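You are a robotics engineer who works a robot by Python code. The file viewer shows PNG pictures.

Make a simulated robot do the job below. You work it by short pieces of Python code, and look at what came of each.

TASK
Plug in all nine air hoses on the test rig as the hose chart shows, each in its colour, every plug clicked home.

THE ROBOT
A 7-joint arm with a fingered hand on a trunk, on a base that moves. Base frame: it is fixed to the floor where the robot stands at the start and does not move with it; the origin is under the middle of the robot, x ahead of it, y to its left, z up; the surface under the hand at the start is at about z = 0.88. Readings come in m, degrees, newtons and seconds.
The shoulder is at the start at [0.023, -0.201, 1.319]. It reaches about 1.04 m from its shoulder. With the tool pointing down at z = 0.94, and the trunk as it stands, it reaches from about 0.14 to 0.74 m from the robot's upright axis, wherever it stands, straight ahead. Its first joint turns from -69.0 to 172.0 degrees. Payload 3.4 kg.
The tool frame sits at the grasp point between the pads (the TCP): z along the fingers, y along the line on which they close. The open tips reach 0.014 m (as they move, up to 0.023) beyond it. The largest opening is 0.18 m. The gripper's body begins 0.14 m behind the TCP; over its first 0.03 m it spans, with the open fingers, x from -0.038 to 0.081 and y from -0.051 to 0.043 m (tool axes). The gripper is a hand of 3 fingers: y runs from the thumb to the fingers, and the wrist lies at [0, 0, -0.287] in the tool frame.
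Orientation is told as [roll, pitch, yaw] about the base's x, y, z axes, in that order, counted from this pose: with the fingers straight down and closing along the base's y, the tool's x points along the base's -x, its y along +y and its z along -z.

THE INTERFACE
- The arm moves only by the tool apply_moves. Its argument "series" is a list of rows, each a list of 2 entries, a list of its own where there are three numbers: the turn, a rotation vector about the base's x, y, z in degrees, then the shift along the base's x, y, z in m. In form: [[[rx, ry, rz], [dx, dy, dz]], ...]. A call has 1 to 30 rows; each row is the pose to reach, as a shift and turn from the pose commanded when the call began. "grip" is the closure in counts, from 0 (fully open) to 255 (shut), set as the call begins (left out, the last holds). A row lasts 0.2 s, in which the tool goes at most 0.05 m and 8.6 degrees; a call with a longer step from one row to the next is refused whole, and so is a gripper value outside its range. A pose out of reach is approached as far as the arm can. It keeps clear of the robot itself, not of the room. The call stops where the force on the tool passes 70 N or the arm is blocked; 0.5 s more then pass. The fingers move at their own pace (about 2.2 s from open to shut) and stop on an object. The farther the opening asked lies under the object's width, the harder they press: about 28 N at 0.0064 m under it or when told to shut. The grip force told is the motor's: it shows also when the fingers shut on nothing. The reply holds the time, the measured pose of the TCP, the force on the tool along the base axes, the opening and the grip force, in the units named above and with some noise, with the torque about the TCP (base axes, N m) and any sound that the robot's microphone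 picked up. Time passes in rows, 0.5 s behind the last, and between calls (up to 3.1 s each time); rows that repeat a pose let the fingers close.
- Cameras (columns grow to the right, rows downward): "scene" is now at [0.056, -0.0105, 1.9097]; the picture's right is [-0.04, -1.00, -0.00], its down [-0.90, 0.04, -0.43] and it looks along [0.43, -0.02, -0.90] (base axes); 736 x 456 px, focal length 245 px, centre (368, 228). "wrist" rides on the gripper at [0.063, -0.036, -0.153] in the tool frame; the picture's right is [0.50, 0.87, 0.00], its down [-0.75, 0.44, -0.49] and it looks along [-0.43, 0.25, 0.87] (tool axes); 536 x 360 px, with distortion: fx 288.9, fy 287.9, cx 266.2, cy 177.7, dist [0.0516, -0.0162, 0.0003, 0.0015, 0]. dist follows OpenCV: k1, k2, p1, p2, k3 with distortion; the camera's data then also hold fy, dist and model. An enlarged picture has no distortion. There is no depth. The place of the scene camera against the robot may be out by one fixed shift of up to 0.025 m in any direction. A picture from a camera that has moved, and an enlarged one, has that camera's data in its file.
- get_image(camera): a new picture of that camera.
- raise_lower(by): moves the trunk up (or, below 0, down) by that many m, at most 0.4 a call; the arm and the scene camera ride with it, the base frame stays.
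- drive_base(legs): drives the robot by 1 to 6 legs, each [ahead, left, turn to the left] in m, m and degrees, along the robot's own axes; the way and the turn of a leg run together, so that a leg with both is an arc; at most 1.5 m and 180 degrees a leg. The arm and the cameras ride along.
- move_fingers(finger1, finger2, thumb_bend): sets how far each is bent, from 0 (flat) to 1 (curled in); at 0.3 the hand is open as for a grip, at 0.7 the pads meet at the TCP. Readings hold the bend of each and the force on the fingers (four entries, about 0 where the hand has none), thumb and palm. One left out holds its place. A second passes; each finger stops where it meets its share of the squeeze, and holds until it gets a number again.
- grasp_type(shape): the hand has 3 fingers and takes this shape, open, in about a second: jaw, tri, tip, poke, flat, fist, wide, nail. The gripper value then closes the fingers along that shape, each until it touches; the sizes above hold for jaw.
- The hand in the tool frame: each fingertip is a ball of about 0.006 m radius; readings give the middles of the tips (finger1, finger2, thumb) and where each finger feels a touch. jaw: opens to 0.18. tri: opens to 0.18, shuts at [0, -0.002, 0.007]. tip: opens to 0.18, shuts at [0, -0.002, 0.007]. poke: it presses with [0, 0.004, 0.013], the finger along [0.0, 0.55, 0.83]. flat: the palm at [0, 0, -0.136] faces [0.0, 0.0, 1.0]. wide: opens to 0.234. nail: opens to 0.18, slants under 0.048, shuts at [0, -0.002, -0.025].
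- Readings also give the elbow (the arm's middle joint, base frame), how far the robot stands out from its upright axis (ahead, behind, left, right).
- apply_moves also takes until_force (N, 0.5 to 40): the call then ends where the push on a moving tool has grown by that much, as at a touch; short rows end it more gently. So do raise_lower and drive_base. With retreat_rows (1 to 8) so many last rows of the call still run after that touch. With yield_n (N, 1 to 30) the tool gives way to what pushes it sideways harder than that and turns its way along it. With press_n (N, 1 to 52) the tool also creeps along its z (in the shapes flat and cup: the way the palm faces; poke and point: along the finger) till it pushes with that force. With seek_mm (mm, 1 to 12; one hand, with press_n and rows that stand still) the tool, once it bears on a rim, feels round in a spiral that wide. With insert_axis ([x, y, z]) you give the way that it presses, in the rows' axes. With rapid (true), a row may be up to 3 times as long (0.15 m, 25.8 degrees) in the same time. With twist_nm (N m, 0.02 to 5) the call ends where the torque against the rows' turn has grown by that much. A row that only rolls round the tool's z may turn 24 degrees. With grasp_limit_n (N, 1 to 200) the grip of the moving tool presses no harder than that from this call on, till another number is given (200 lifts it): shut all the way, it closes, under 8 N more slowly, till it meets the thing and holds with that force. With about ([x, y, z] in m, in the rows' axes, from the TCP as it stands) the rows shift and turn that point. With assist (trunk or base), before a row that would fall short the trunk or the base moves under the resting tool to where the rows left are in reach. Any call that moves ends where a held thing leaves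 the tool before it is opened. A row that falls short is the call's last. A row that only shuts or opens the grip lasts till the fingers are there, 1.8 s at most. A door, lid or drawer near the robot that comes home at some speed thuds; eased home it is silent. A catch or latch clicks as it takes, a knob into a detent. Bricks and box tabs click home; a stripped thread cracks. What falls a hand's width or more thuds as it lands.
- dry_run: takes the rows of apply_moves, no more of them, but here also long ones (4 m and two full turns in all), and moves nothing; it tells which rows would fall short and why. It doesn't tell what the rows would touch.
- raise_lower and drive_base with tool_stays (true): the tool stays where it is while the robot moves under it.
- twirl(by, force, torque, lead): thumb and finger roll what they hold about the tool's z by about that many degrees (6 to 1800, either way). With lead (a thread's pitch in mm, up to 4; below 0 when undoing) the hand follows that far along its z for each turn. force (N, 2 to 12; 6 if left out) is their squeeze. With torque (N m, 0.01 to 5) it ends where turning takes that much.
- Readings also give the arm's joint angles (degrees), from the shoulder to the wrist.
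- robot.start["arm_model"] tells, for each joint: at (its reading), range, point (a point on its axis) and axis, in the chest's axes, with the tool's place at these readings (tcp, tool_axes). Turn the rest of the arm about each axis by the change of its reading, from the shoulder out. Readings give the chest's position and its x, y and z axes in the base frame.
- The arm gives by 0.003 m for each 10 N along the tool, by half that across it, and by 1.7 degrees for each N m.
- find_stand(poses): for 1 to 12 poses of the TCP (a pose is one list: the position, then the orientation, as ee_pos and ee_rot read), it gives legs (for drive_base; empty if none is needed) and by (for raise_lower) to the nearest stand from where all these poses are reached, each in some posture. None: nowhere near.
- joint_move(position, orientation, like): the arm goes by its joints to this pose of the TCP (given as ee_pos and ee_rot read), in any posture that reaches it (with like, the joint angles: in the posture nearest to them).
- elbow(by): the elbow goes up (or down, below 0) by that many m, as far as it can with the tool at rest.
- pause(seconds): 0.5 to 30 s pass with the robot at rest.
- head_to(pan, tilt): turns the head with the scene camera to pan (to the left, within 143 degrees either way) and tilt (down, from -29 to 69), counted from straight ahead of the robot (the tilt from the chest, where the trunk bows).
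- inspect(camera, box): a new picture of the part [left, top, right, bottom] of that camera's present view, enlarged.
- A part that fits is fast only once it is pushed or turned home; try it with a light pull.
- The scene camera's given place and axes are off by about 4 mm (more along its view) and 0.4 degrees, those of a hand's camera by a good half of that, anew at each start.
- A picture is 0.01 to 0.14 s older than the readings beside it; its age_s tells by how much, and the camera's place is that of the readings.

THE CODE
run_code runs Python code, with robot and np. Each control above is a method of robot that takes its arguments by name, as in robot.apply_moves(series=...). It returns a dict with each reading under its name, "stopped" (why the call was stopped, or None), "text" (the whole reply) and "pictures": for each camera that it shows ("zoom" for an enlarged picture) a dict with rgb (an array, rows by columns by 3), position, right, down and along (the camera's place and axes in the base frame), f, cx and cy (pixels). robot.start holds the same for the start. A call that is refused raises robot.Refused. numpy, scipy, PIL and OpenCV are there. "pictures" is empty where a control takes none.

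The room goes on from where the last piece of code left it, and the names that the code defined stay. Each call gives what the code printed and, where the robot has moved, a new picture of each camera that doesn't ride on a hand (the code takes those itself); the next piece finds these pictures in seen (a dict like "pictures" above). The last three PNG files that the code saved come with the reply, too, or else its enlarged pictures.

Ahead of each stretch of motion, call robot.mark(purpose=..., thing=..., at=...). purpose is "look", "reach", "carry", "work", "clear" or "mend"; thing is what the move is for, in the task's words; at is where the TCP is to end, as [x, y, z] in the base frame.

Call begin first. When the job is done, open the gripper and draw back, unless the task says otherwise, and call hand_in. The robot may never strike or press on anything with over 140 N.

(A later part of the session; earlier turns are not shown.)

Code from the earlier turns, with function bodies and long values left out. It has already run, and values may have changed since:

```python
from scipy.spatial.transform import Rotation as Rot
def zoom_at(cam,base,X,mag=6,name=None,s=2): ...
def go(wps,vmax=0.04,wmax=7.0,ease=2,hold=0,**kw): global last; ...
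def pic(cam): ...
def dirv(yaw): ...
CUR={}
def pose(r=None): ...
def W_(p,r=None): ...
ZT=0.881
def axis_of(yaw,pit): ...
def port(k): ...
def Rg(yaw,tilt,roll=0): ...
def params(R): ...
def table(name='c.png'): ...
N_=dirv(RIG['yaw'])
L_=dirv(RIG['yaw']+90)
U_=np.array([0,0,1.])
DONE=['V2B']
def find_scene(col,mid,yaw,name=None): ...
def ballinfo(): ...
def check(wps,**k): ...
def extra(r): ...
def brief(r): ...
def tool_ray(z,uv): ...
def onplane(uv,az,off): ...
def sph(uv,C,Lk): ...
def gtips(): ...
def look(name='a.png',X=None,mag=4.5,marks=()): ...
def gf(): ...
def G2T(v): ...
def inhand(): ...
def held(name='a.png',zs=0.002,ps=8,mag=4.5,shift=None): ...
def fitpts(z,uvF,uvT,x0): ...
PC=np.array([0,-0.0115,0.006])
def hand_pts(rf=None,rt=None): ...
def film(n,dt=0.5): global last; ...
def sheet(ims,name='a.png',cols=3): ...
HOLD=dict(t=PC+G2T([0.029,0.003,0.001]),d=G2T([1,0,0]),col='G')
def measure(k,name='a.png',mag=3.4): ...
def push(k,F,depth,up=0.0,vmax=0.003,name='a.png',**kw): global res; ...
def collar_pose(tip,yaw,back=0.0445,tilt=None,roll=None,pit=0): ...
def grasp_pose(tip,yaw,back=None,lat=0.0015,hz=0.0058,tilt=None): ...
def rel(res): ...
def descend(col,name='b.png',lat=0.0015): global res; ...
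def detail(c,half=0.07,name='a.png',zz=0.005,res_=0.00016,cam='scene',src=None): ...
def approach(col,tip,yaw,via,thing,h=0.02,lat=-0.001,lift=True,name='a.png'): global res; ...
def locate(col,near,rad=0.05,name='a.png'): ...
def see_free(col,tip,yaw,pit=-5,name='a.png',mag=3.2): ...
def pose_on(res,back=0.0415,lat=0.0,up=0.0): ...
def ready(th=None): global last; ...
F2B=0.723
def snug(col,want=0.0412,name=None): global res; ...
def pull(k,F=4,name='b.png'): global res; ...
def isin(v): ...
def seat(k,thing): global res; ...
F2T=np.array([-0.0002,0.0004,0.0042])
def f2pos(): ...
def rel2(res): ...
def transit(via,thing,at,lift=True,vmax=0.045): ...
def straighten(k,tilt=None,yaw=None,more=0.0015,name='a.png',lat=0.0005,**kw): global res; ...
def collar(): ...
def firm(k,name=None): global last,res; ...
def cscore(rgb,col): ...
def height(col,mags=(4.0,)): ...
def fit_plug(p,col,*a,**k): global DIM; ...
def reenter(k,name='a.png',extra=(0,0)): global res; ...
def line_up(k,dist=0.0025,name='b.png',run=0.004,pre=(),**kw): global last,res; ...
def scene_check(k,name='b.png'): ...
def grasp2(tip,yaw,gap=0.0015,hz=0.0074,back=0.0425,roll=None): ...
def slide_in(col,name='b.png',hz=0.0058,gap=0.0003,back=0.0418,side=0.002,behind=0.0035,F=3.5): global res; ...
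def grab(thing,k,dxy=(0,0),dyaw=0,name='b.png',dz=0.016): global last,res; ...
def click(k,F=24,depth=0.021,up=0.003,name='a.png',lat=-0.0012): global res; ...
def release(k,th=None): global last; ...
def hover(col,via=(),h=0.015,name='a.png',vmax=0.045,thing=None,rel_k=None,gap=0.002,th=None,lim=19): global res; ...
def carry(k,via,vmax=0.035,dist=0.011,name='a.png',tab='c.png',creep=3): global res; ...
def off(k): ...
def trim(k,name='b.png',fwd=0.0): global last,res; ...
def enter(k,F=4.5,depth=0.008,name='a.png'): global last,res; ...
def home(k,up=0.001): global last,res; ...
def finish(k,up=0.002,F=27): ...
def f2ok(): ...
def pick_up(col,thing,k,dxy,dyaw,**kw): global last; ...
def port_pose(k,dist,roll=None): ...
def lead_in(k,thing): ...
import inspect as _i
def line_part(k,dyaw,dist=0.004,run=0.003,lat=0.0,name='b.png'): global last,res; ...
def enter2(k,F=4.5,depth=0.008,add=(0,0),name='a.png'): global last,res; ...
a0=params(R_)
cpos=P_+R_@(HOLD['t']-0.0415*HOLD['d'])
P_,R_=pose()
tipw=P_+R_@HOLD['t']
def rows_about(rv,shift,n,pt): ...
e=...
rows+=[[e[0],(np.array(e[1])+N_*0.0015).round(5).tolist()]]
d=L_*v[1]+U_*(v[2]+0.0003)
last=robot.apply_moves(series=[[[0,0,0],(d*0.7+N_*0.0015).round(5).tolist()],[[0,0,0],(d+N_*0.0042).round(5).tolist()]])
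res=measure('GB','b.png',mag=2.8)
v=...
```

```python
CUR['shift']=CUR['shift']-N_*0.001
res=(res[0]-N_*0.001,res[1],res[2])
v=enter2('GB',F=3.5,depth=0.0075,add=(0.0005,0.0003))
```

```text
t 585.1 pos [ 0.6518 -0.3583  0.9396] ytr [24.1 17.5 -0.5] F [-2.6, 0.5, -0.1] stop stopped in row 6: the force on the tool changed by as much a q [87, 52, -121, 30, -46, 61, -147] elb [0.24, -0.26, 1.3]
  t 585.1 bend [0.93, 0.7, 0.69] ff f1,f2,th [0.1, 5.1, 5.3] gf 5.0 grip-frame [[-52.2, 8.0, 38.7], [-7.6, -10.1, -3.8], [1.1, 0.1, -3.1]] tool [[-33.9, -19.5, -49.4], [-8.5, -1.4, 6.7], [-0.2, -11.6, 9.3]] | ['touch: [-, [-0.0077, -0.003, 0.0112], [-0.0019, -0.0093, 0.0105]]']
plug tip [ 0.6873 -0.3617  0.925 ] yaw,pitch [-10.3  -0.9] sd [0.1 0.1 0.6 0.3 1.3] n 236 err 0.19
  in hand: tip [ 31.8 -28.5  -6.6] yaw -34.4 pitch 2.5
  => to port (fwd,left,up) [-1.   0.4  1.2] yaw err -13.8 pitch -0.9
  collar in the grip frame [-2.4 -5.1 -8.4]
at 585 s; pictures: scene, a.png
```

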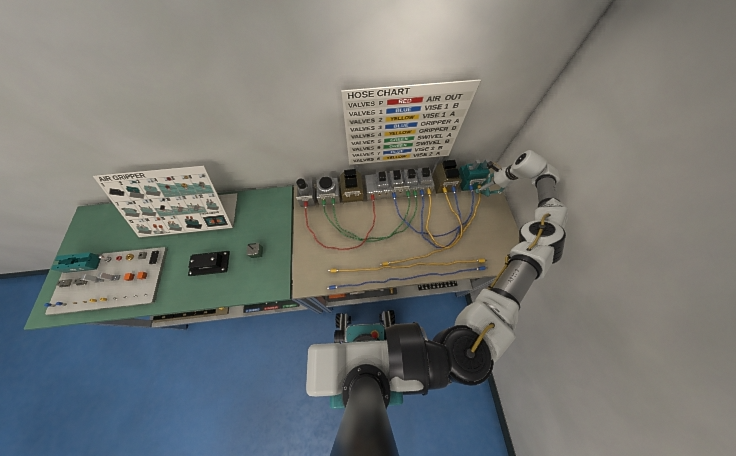

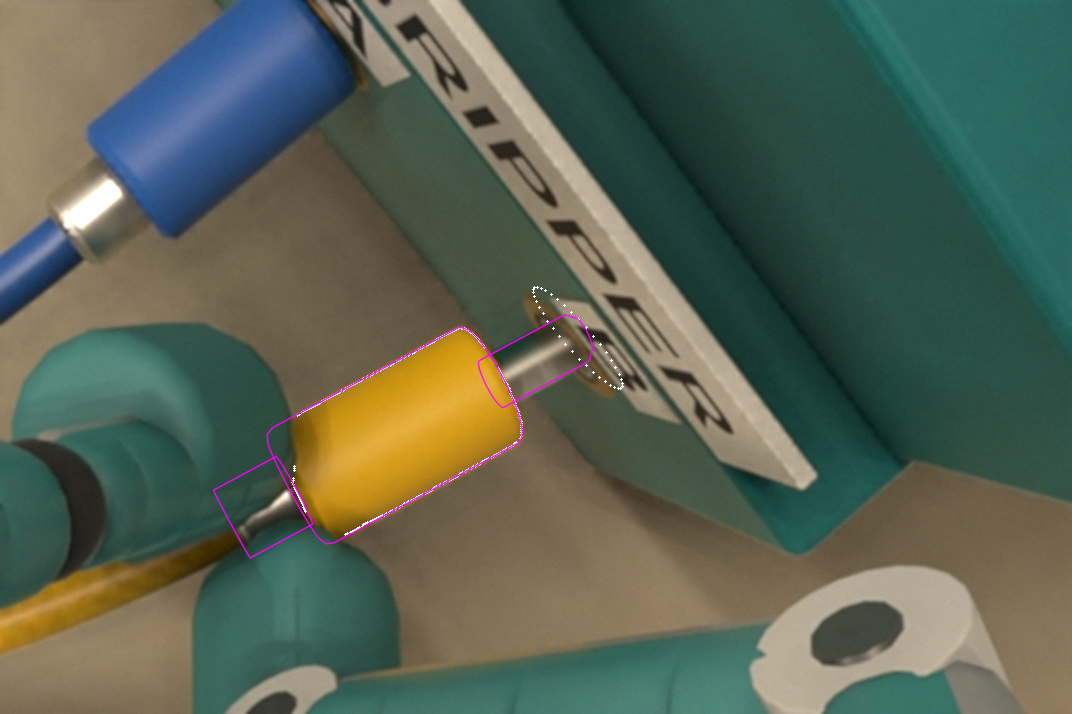

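```python
CUR['shift']=CUR['shift']+N_*0.0013
rows=[[[0,0,0],(-L_*r_+N_*f_+U_*u_).round(5).tolist()] for r_,f_,u_ in [(0.003,0.0003,0),(0.006,0.001,0.0002),(0.009,0.002,0.0004),(0.0108,0.004,0.0005)]]
last=robot.apply_moves(series=rows,until_force=5); brief(last); extra(last); gf()
P_,R_=pose(); HOLD['t']=R_.T@(port('GB')+N_*0.005-CUR['shift']-P_); HOLD['d']=R_.T@N_
res=measure('GB','a.png',mag=2.8); collar()
```

```text
t 586.5 pos [ 0.6547 -0.3693  0.9405] ytr [24.3 17.2 -0.4] F [-5.4, 1.3, 0.0] stop  q [84, 50, -120, 23, -44, 64, -150] elb [0.26, -0.25, 1.29]
  t 586.5 bend [0.93, 0.7, 0.69] ff f1,f2,th [0.0, 4.4, 8.3] gf 6.1 grip-frame [[-52.2, 8.0, 38.7], [-6.4, -11.5, -2.7], [1.3, 1.8, -3.5]] tool [[-33.9, -19.5, -49.4], [-6.9, 0.0, 6.1], [-0.1, -13.3, 9.7]] | ['touch: [-, [-0.008, -0.0048, 0.0112], [0.0016, -0.0098, 0.0111]]']
plug tip [ 0.6921 -0.362   0.9249] yaw,pitch [ 3.6 -1.8] sd [0.1 0.2 0.8 0.4 1.5] n 397 err 0.51
  in hand: tip [ 36.9 -19.1  -6.8] yaw -20.6 pitch 2.6
  => to port (fwd,left,up) [-5.9  1.   1.3] yaw err 0.1 pitch -1.8
  collar in the grip frame [-1.9 -4.5 -8.7]
at 587 s; pictures: scene, a.png
```

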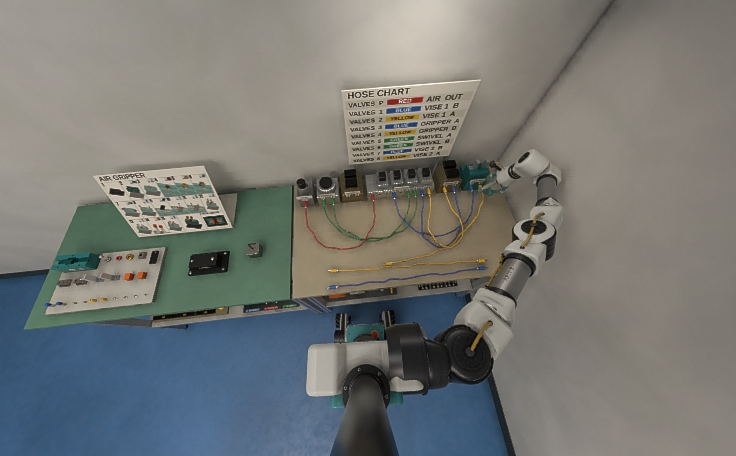

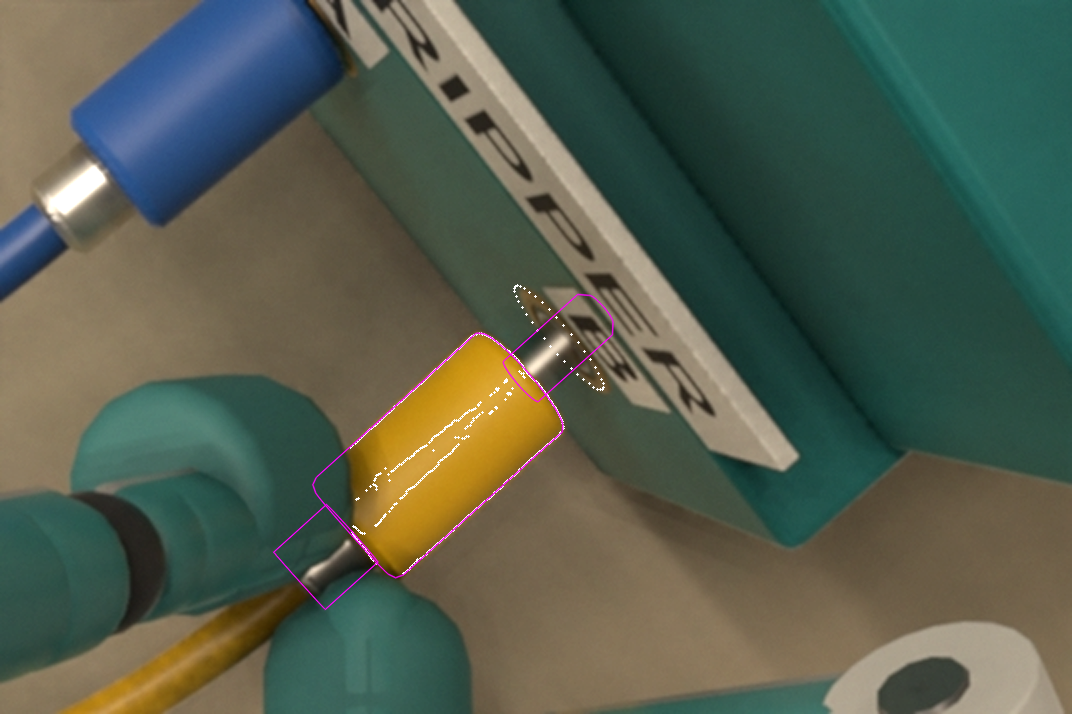

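```python
robot.mark(purpose='mend',thing='yellow plug in GRIPPER B',at=(pose()[0]+[0,0,-0.008]).tolist())
last=robot.move_fingers(thumb_bend=0.63); gf(); brief(last)
res=measure('GB','a.png',mag=2.8); collar()
```

```text
t 588.2 bend [0.93, 0.72, 0.63] ff f1,f2,th [0.0, 0.3, 0.1] gf 0.3 grip-frame [[-52.2, 8.0, 38.7], [-0.5, -11.3, 2.2], [1.3, 12.1, -1.7]] tool [[-33.9, -19.5, -49.4], [0.3, -0.2, 3.8], [0.6, -23.6, 8.1]] | []
t 588.2 pos [ 0.6575 -0.3696  0.9406] ytr [24.2 17.6 -0.5] F [-0.2, -0.9, 0.4] stop  q [84, 50, -120, 23, -44, 63, -150] elb [0.25, -0.25, 1.29]
plug tip [ 0.6926 -0.3613  0.9264] yaw,pitch [1.3 3.7] sd [0.1 0.2 0.7 0.3 1.2] n 174 err 0.3
  in hand: tip [ 34.9 -17.3  -5.9] yaw -23.1 pitch 7.6
  => to port (fwd,left,up) [-6.3  0.4 -0.2] yaw err -2.2 pitch 3.7
  collar in the grip frame [ -2.9  -1.1 -11.4]
at 588 s; pictures: scene, a.png
```

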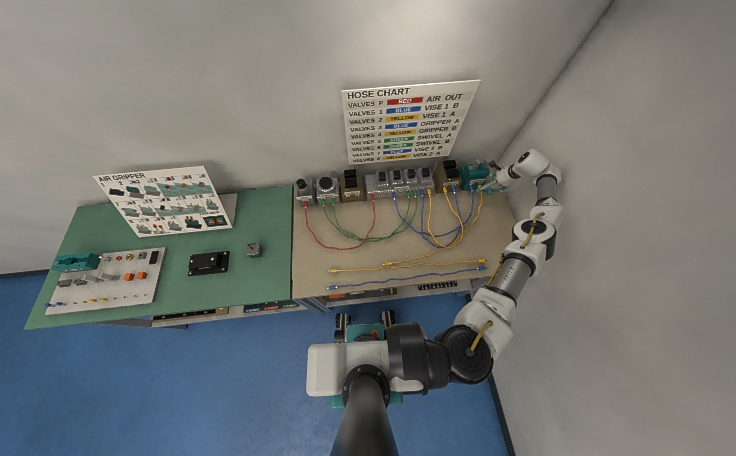

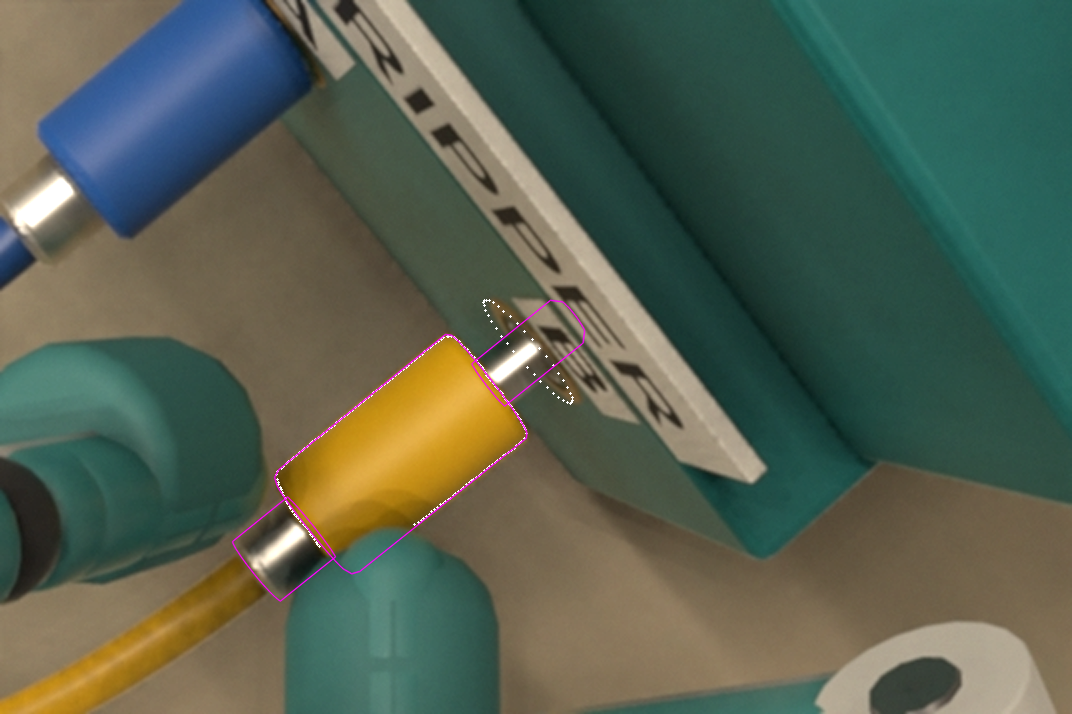

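```python
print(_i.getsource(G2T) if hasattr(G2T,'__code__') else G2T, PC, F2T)
sh=CUR['shift'].copy(); dd=axis_of(res[1],res[2]); cw=res[0]-sh-0.0415*dd
def regrip_pose(cw,a,cg):
    return cw-Rg(*a)@(PC+G2T(np.array(cg))),a
P_,R_=pose(); a0=tuple(params(R_))
for a in [(5,22,8),(5,22,6),(4,22,4)]:
    Wm=regrip_pose(cw,(0.5*(a0[0]+a[0])+2,20,3),(0.003,0.0005,-0.007))
    W1=regrip_pose(cw,a,(0.003,0.0003,-0.001)); W2=regrip_pose(cw,a,(0.0003,-0.0012,0.0003))
    if check([Wm,W1,W2,(W2[0]+N_*0.022,a)],vmax=0.005,wmax=5): break
print(a)
r=go([Wm,W1,W2],vmax=0.004,wmax=5,ease=0,hold=1,until_force=3.5); gf()
P_,R_=pose(); HOLD['t']=R_.T@(res[0]-sh-P_); HOLD['d']=R_.T@dd
res=measure('GB','a.png',mag=2.8); collar(); print(f2ok())
```

```text
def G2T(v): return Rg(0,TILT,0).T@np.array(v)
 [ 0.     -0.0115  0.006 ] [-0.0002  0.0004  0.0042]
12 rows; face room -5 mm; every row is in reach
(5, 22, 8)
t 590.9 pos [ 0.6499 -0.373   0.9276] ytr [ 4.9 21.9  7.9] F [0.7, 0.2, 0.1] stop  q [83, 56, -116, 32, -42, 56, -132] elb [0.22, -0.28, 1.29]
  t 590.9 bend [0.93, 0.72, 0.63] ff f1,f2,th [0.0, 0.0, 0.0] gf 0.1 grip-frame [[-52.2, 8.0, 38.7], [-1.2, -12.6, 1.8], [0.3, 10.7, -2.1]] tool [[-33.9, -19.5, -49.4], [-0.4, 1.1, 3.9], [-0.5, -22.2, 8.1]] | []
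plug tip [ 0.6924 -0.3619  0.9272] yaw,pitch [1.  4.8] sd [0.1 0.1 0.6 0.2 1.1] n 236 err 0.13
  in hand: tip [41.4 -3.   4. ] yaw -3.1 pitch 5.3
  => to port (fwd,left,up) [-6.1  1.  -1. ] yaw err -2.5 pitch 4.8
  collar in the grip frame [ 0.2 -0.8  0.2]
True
at 591 s; pictures: scene, a.png
```

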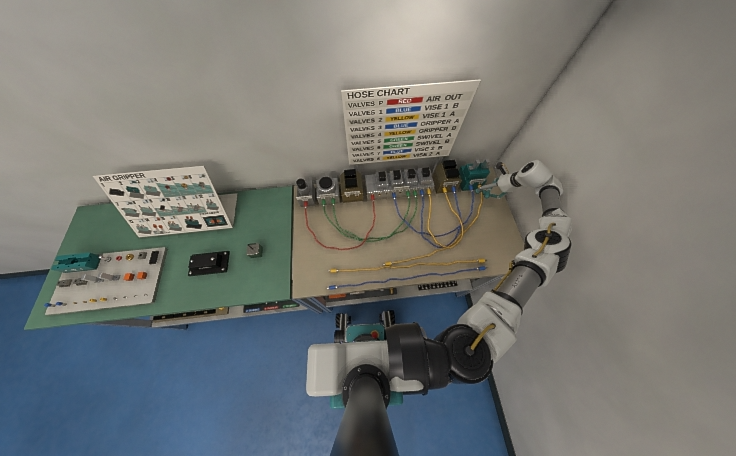

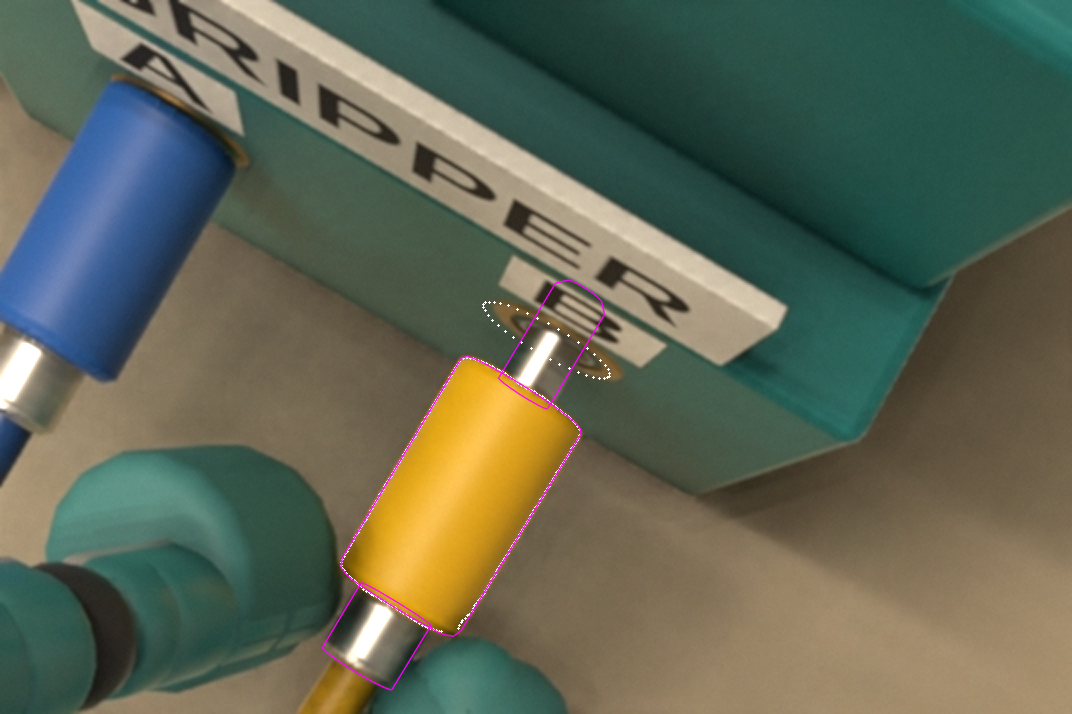

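```python
robot.mark(purpose='work',thing='yellow hose, plug for GRIPPER B',at=(pose()[0]+N_*0.012).tolist())
last=robot.move_fingers(thumb_bend=0.72); gf(); res=measure('GB','a.png',mag=2.8); c=collar()
if last['finger forces'][1]>3 and abs(c[2]+0.0005)<0.003: print(home('GB',up=0.001)); print(DONE)
```

```text
t 592.0 bend [0.93, 0.72, 0.68] ff f1,f2,th [0.0, 4.9, 8.3] gf 6.6 grip-frame [[-52.2, 8.0, 38.7], [-1.0, -12.4, 2.8], [1.1, 4.1, -2.4]] tool [[-33.9, -19.5, -49.4], [0.1, 0.9, 3.0], [0.1, -15.6, 8.6]] | ['touch: [-, [-0.0015, -0.0032, 0.006], [0.0017, -0.013, 0.0098]]']
plug tip [ 0.6923 -0.3615  0.9263] yaw,pitch [4.6 5.6] sd [0.1 0.1 0.5 0.2 1.1] n 206 err 0.09
  in hand: tip [41.7 -4.3  4. ] yaw 0.4 pitch 5.7
  => to port (fwd,left,up) [-6.   0.6 -0.1] yaw err 1.1 pitch 5.6
  collar in the grip frame [ 0.4 -4.6 -0.1]
t 592.8 pos [ 0.6489 -0.3703  0.9285] ytr [ 4.9 21.6  7.9] F [-3.6, 0.8, -0.1] stop  q [83, 56, -117, 32, -42, 56, -131] elb [0.23, -0.28, 1.29]
  t 593.8 bend [0.93, 0.72, 0.69] ff f1,f2,th [0.0, 9.5, 13.6] gf 11.2 grip-frame [[-52.2, 8.0, 38.7], [-0.1, -14.6, 1.8], [1.3, -0.4, -1.7]] tool [[-33.9, -19.5, -49.4], [0.6, 3.1, 4.3], [0.6, -11.1, 8.1]] | ['touch: [-, [-0.0004, 0.0023, 0.0068], [0.002, -0.008, 0.0091]]']
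plug tip [ 0.6919 -0.3615  0.926 ] yaw,pitch [5.9 5. ] sd [0.1 0.1 0.5 0.2 1.1] n 195 err 0.1
  in hand: tip [41.9 -7.4  2.7] yaw 1.6 pitch 5.2
  => to port (fwd,left,up) [-5.7  0.5  0.2] yaw err 2.3 pitch 5.0
  collar in the grip frame [ 0.6 -8.5 -1. ]
  collar height with the tip on the axis -0.8
t 596.4 pos [ 0.6564 -0.3668  0.9307] ytr [ 6.1 20.2  8.3] F [-13.9, 4.3, 4.7] stop stopped in row 9: the force on the tool changed by as much a q [80, 50, -116, 21, -39, 63, -136] elb [0.25, -0.25, 1.27]
  >> heard: snap
  t 596.4 bend [0.93, 0.71, 0.69] ff f1,f2,th [0.0, 8.1, 18.8] gf 13.4 grip-frame [[-52.2, 8.0, 38.7], [-0.5, -17.0, 1.7], [1.3, -0.4, -1.7]] tool [[-33.9, -19.5, -49.4], [0.2, 5.5, 4.2], [0.6, -11.1, 8.1]] | ['touch: [-, [-0.0002, 0.001, 0.007], [0.0022, -0.0089, 0.0087]]']
plug tip [ 0.6986 -0.3604  0.9265] yaw,pitch [4.4 2.1] sd [0.1 0.1 0.6 0.2 1.2] n 187 err 0.15
  in hand: tip [41.  -9.2  2.3] yaw -1.4 pitch 4.1
  => to port (fwd,left,up) [-12.4  -0.1  -0.3] yaw err 0.8 pitch 2.1
t 597.5 pos [ 0.6532 -0.3692  0.9297] ytr [ 5.5 21.   8.2] F [8.4, 1.7, 2.0] stop  q [82, 54, -116, 28, -42, 59, -133] elb [0.23, -0.27, 1.28]
  >> mean force: [7.21, 1.45, 2.52]
  t 597.5 bend [0.93, 0.72, 0.69] ff f1,f2,th [0.0, 11.2, 11.9] gf 11.4 grip-frame [[-52.2, 8.0, 38.7], [0.1, -14.7, 3.2], [1.3, -0.4, -1.7]] tool [[-33.9, -19.5, -49.4], [1.3, 3.2, 3.1], [0.6, -11.1, 8.1]] | ['touch: [-, [0.0004, -0.0002, 0.0071], [0.0, -0.009, 0.0083]]']
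plug tip [ 0.6969 -0.3622  0.9263] yaw,pitch [3.8 3. ] sd [0.1 0.1 0.5 0.2 1.2] n 194 err 0.11
  in hand: tip [42.5 -8.2  2.4] yaw -1.3 pitch 4.2
  => to port (fwd,left,up) [-10.6   1.6  -0.1] yaw err 0.3 pitch 3.0
depth after pull 10.6 mm force [8.4, 1.7, 2.0]
True
['V2B', '6', 'V2A', '8', '7', '5', '3', 'GA', 'P', 'SB', 'SA', 'AIR', 'GB']
at 598 s; pictures: scene, c.png, b.png, a.png
```

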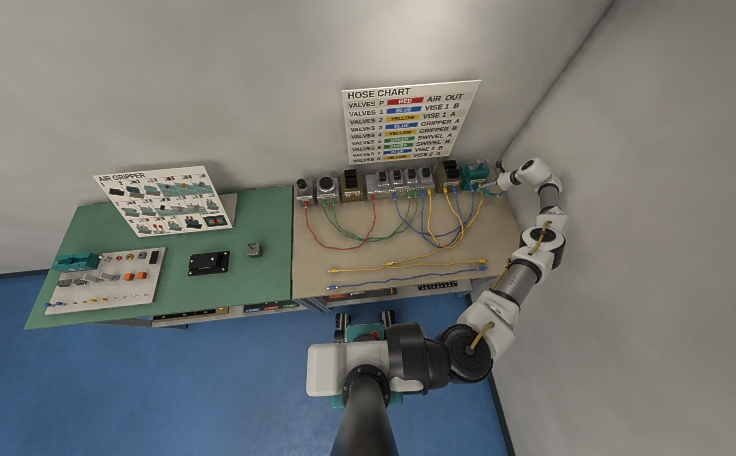

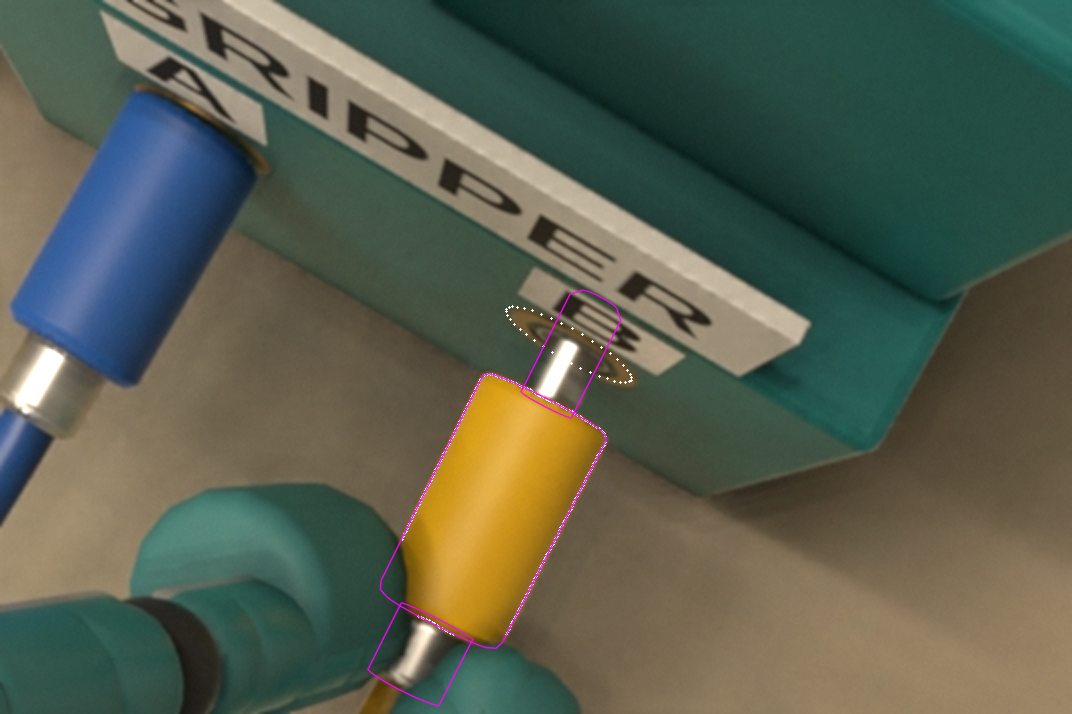

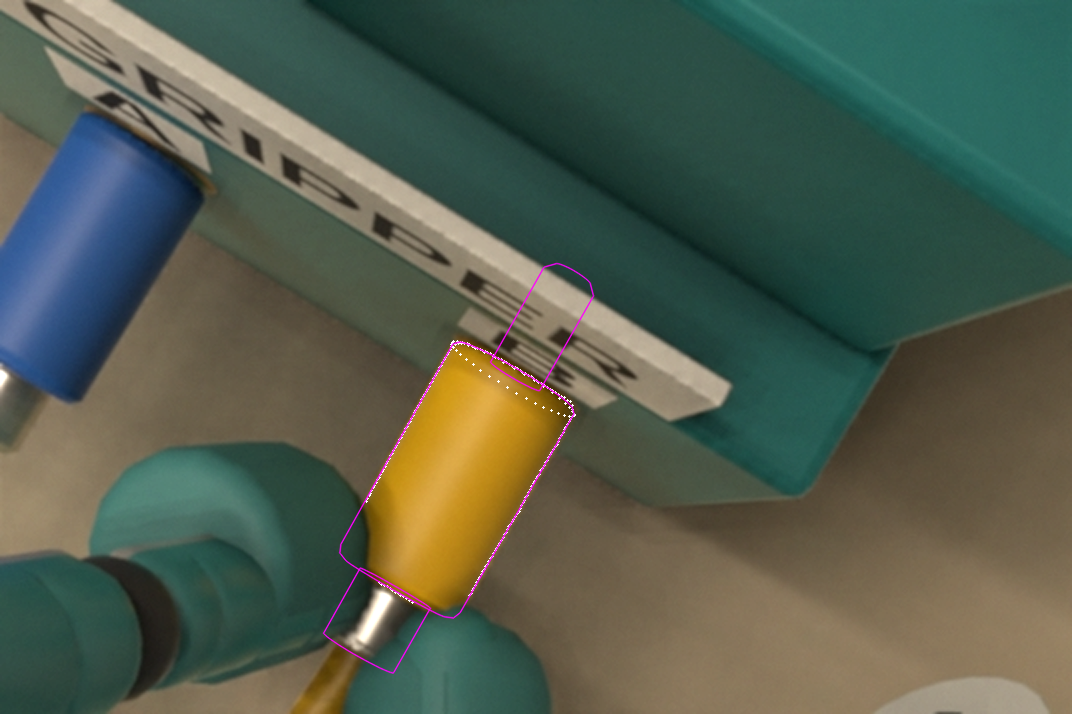

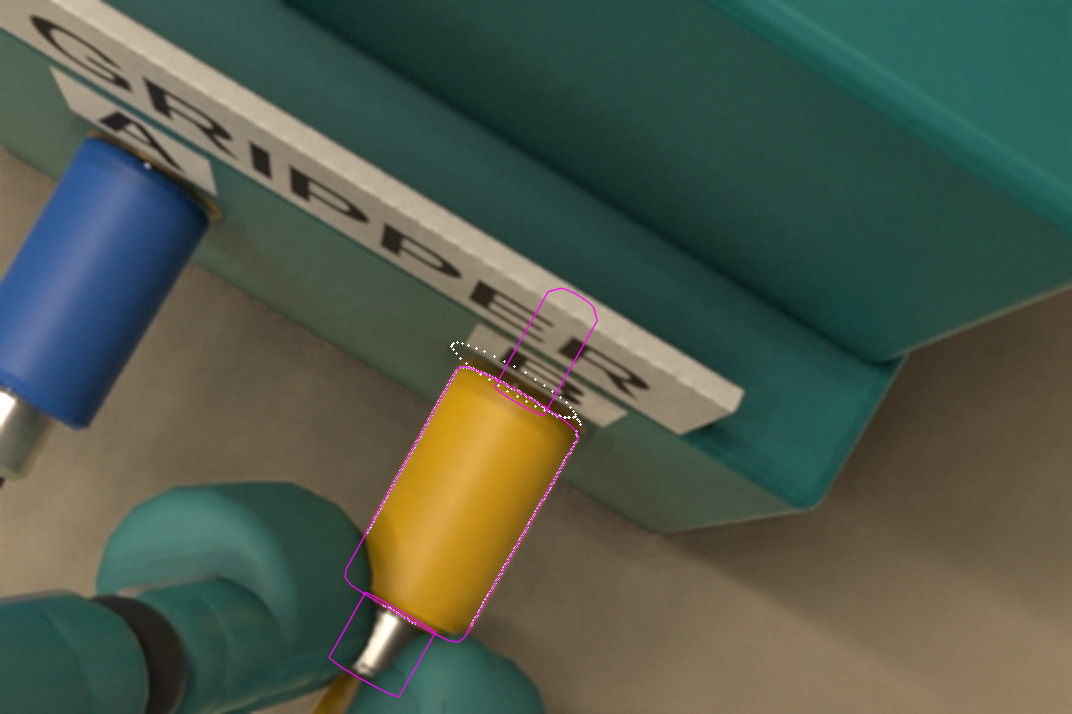

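```python
table('c.png'); detail((0.32,0.11),0.07,'b.png')
```

```text
at 598 s; pictures: c.png, b.png
```

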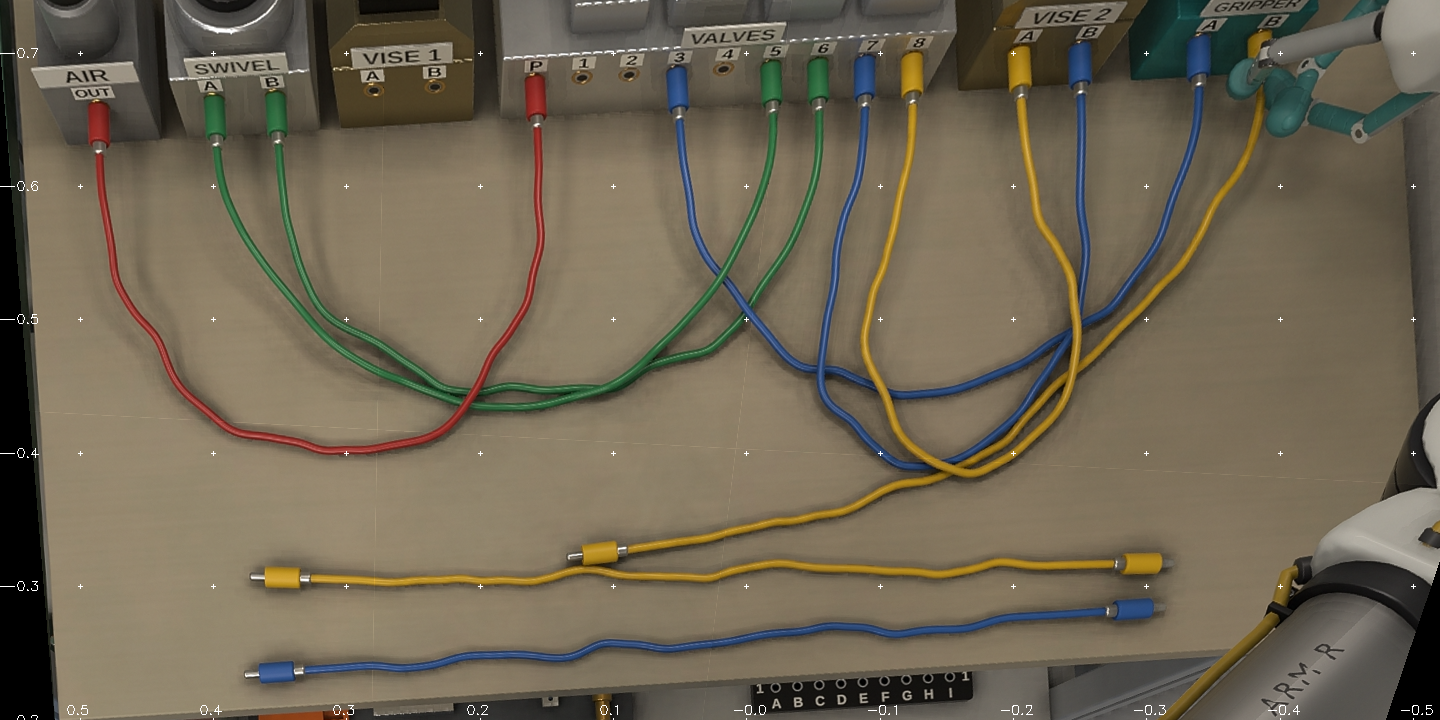

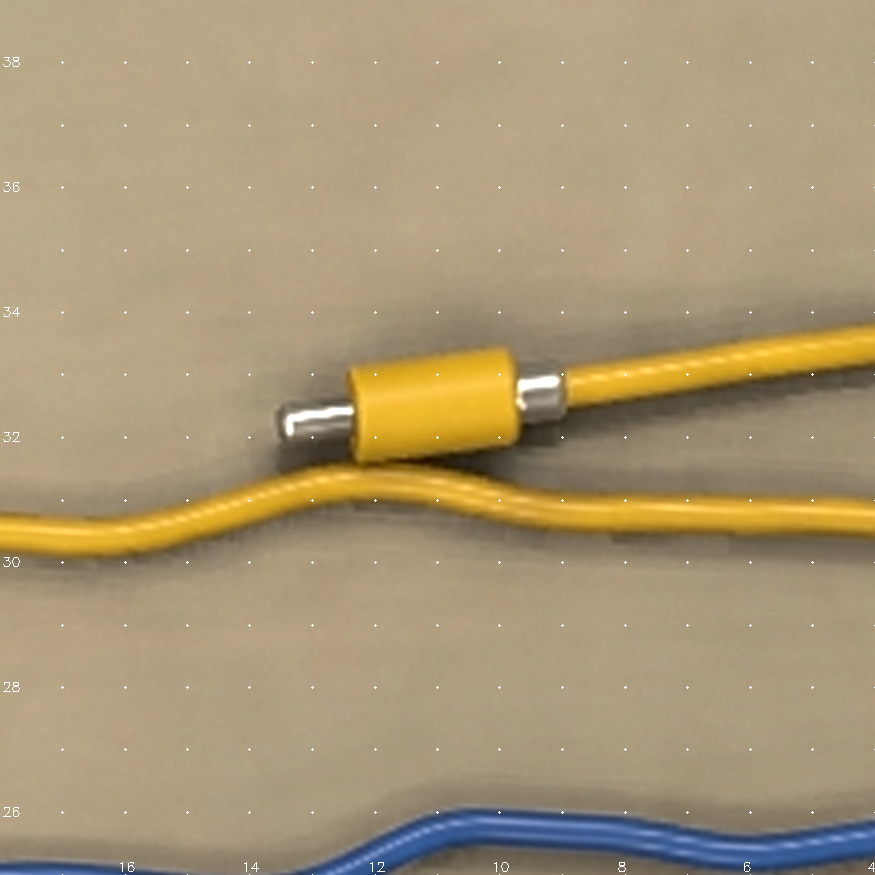

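```python
res=find_scene('Y',(0.3255,0.111),96,'c.png'); print(res)
ok=hover('Y',[(0.60,-0.34,0.98,10,8),(0.46,-0.12,0.985,52,12),(0.355,0.035,0.955,90,16)],thing='yellow hose, plug for VALVES 4',rel_k='GB',gap=0.0008); print(ok)
```

```text
plug tip [0.3208 0.1362 0.8884] yaw,pitch [97.6 -0. ] sd [0.1 0.1 0.1 0.3 0.2] n 407 err 1.63
(array([0.3207849 , 0.1361518 , 0.88839084]), np.float64(97.59437710257008), np.float64(-0.01689005827799507))
18 rows; face room 16 mm; every row is in reach
  t 599.4 bend [0.93, 0.72, 0.62] ff f1,f2,th [0.1, 0.1, 0.0] gf 0.1 grip-frame [[-52.2, 8.0, 38.7], [-0.6, -12.7, 2.1], [0.2, 11.9, -0.6]] tool [[-33.9, -19.5, -49.4], [0.2, 1.2, 3.8], [0.0, -23.4, 6.6]] | []
t 604.2 pos [0.3368 0.0886 0.9086] ytr [97.3 25.  17. ] F [-0.1, 1.0, 1.1] stop  q [89, 56, -119, 102, -64, 60, -152] elb [0.23, -0.28, 1.31]
  t 604.2 bend [0.93, 0.72, 0.62] ff f1,f2,th [0.1, 0.0, 0.1] gf 0.0 grip-frame [[-52.2, 8.0, 38.7], [-0.6, -12.7, 2.1], [0.2, 11.9, -0.6]] tool [[-33.9, -19.5, -49.4], [0.2, 1.2, 3.8], [0.0, -23.4, 6.6]] | []
plug tip [0.3248 0.1355 0.8884] yaw,pitch [82.2 -1. ] sd [0.3 0.2 0.5 0.7 0.7] n 746 err 5.79
  vs finger2: tip ahead 43.5, axis left 17.1 (10.3 = touch), collar above -16.1; f2 height 23.8
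True
at 604 s; pictures: scene, c.png, a.png
```

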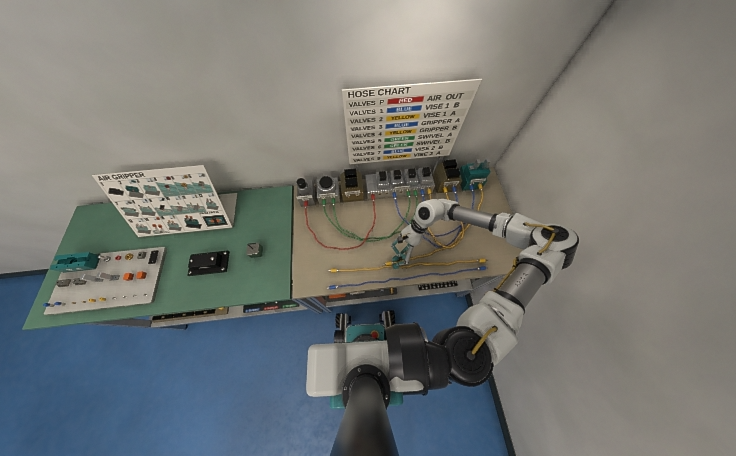

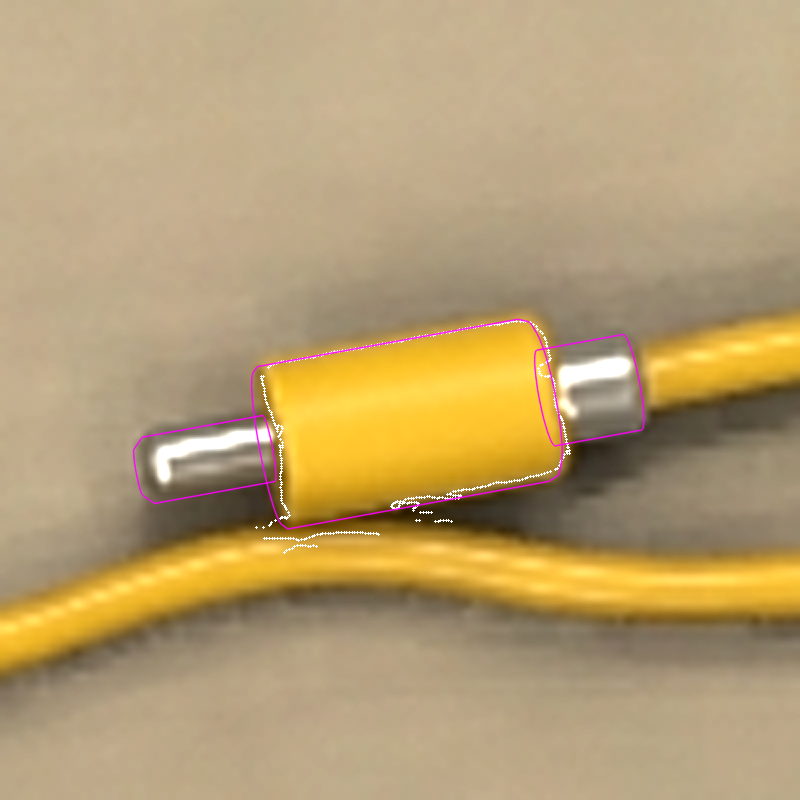

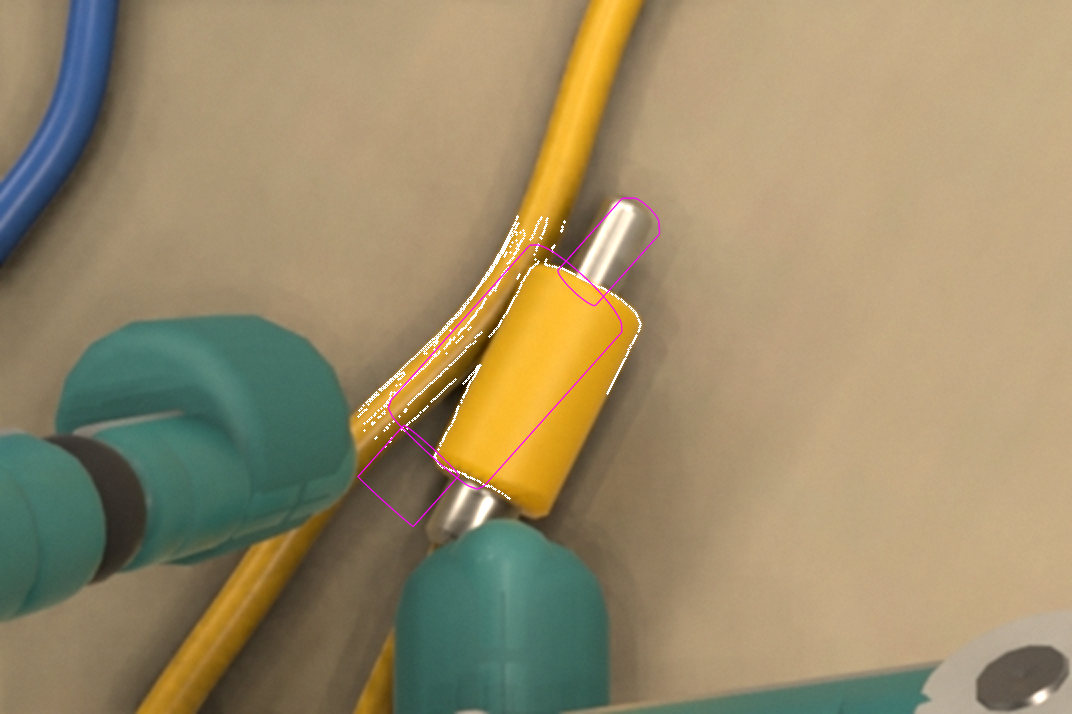

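```python
z=CUR['z']; t=np.array([0.3238,0.1345,0.8884]); y=97.6
for m in (0.0015,0.001,0.001):
    t,y,pt=fit_plug(z,'Y',t,y,pit=-1,zs=0.0004,ps=0.7,name='a.png',marg=m)
res=(t,y,pt); rel2(res)
```

```text
plug tip [0.3231 0.1353 0.8884] yaw,pitch [97.3 -1.1] sd [0.1 0.1 0.4 0.2 0.6] n 266 err 0.2
plug tip [0.3231 0.1353 0.8884] yaw,pitch [97.3 -1. ] sd [0.1 0.1 0.4 0.2 0.6] n 248 err 0.21
plug tip [0.3231 0.1352 0.8884] yaw,pitch [97.3 -1. ] sd [0.1 0.1 0.4 0.2 0.6] n 248 err 0.21
  vs finger2: tip ahead 46.4, axis left 6.9 (10.3 = touch), collar above -16.1; f2 height 23.8
at 604 s; pictures: a.png
```

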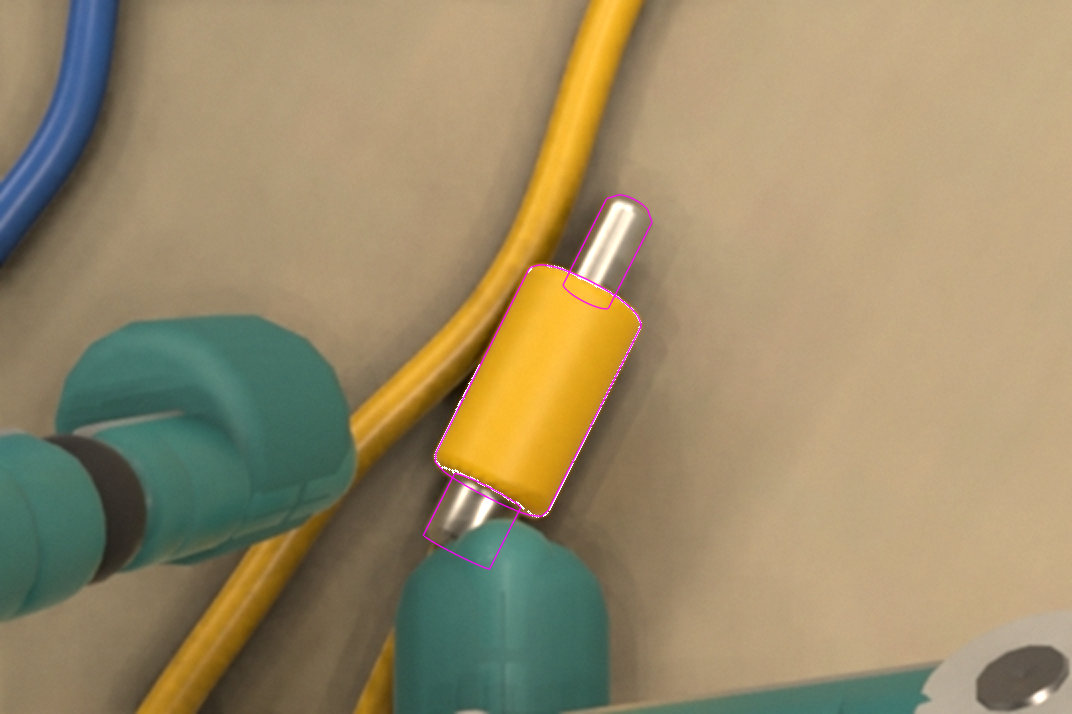

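```python
SEEM=[0.002]
def see_plug(col,tip,yaw,name='a.png',mag=3.7):
    base=W_(pic('wrist')); z=W_(zoom_at('wrist',base,np.array(tip)-0.022*dirv(yaw),mag)); CUR['z']=z
    o=fit_plug(z,col,np.r_[tip[:2],ZT+0.0073],yaw,pit=-1,zs=0.0004,ps=0.7,name=name,marg=SEEM[0])
    if SEEM[0]<0.004: o=fit_plug(z,col,np.r_[o[0][:2],ZT+0.0073],o[1],pit=-1,zs=0.0004,ps=0.7,name=name,marg=0.001)
    return o
print(f2ok())
last=robot.move_fingers(thumb_bend=0.633) if f2ok() else robot.move_fingers(thumb_bend=0.633,finger2=F2B); gf()
ok=slide_in('Y',hz=0.0056,gap=0.0,side=0.0008); print(ok)
```

```text
True
  t 605.1 bend [0.93, 0.72, 0.63] ff f1,f2,th [0.0, 0.0, 0.0] gf 0.0 grip-frame [[-52.2, 8.0, 38.7], [-0.6, -12.7, 2.1], [0.3, 10.7, -1.2]] tool [[-33.9, -19.5, -49.4], [0.2, 1.2, 3.8], [-0.2, -22.2, 7.2]] | []
t 607.1 pos [0.3394 0.0905 0.8907] ytr [97.3 25.  17. ] F [0.1, 0.7, 0.4] stop stopped in row 7: the force on the tool changed by as much a q [87, 54, -119, 100, -64, 59, -153] elb [0.23, -0.27, 1.3]
  t 607.1 bend [0.93, 0.72, 0.63] ff f1,f2,th [0.0, 0.4, 0.1] gf 0.8 grip-frame [[-52.2, 8.0, 38.7], [-0.6, -10.5, 2.0], [0.3, 10.7, -1.2]] tool [[-33.9, -19.5, -49.4], [0.2, -1.0, 3.9], [-0.2, -22.2, 7.2]] | []
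plug tip [0.3219 0.1332 0.8891] yaw,pitch [97.2 -0.6] sd [0.1 0.1 0.3 0.2 0.6] n 243 err 0.26
plug tip [0.3219 0.1332 0.889 ] yaw,pitch [97.2 -0.6] sd [0.1 0.1 0.3 0.2 0.6] n 226 err 0.26
  in hand: tip [42.  -0.6 -1.8] yaw -0.3 pitch -3.5
  vs finger2: tip ahead 43.0, axis left 11.2 (10.3 = touch), collar above 2.5; f2 height 5.9
True
at 607 s; pictures: scene, b.png
```

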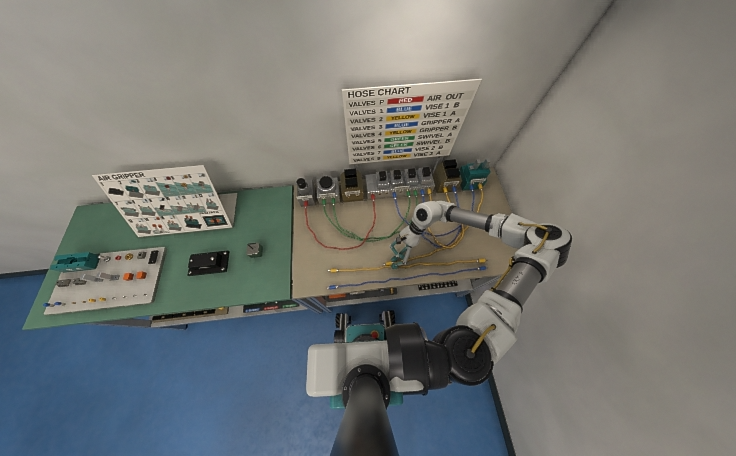

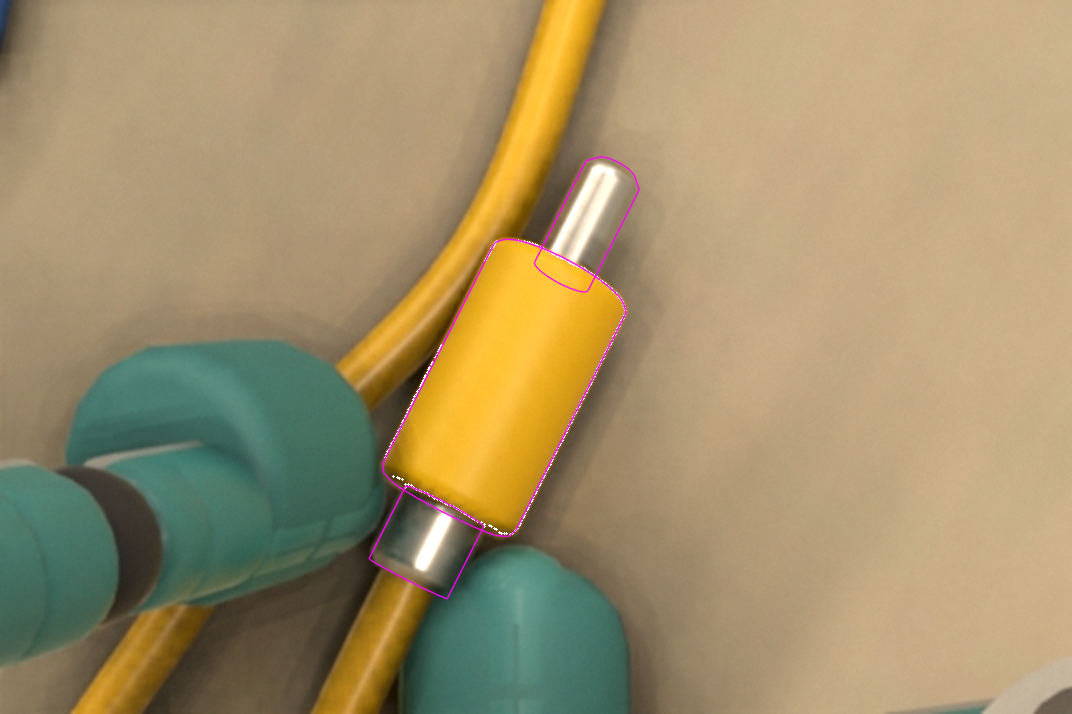

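```python
ok=grab('yellow hose, plug for VALVES 4','4',(0.004,0.001),-2,dz=0.018); print(ok)
```

```text
t 608.4 bend [0.93, 0.72, 0.68] ff f1,f2,th [0.0, 8.1, 6.5] gf 7.0 grip-frame [[-52.2, 8.0, 38.7], [-0.5, -14.2, 2.4], [1.2, 2.9, -2.4]] tool [[-33.9, -19.5, -49.4], [0.4, 2.7, 3.6], [0.2, -14.4, 8.7]] | ['touch: [-, [-0.0005, 0.0005, 0.0067], [0.0001, -0.0102, 0.0065]]']
t 609.6 pos [0.3437 0.0926 0.9082] ytr [95.4 25.  14. ] F [0.4, -0.7, -0.7] stop  q [89, 57, -118, 104, -66, 58, -150] elb [0.22, -0.28, 1.31]
  t 609.6 bend [0.93, 0.72, 0.68] ff f1,f2,th [0.0, 6.7, 6.8] gf 6.5 grip-frame [[-52.2, 8.0, 38.7], [0.4, -12.9, 1.4], [1.2, 2.1, -2.9]] tool [[-33.9, -19.5, -49.4], [0.9, 1.4, 4.9], [0.0, -13.6, 9.1]] | ['touch: [-, [-0.0004, -0.0019, 0.0056], [0.0018, -0.0098, 0.0075]]']
plug tip [0.3344 0.1371 0.9057] yaw,pitch [92.7  0.2] sd [0.1 0.1 0.4 0.2 1.1] n 223 err 0.09
  in hand: tip [42.6 -7.2 -0.5] yaw -2.6 pitch -2.1
  collar in the grip frame [ 1.2 -5.3  1. ]
True
at 610 s; pictures: scene, b.png
```

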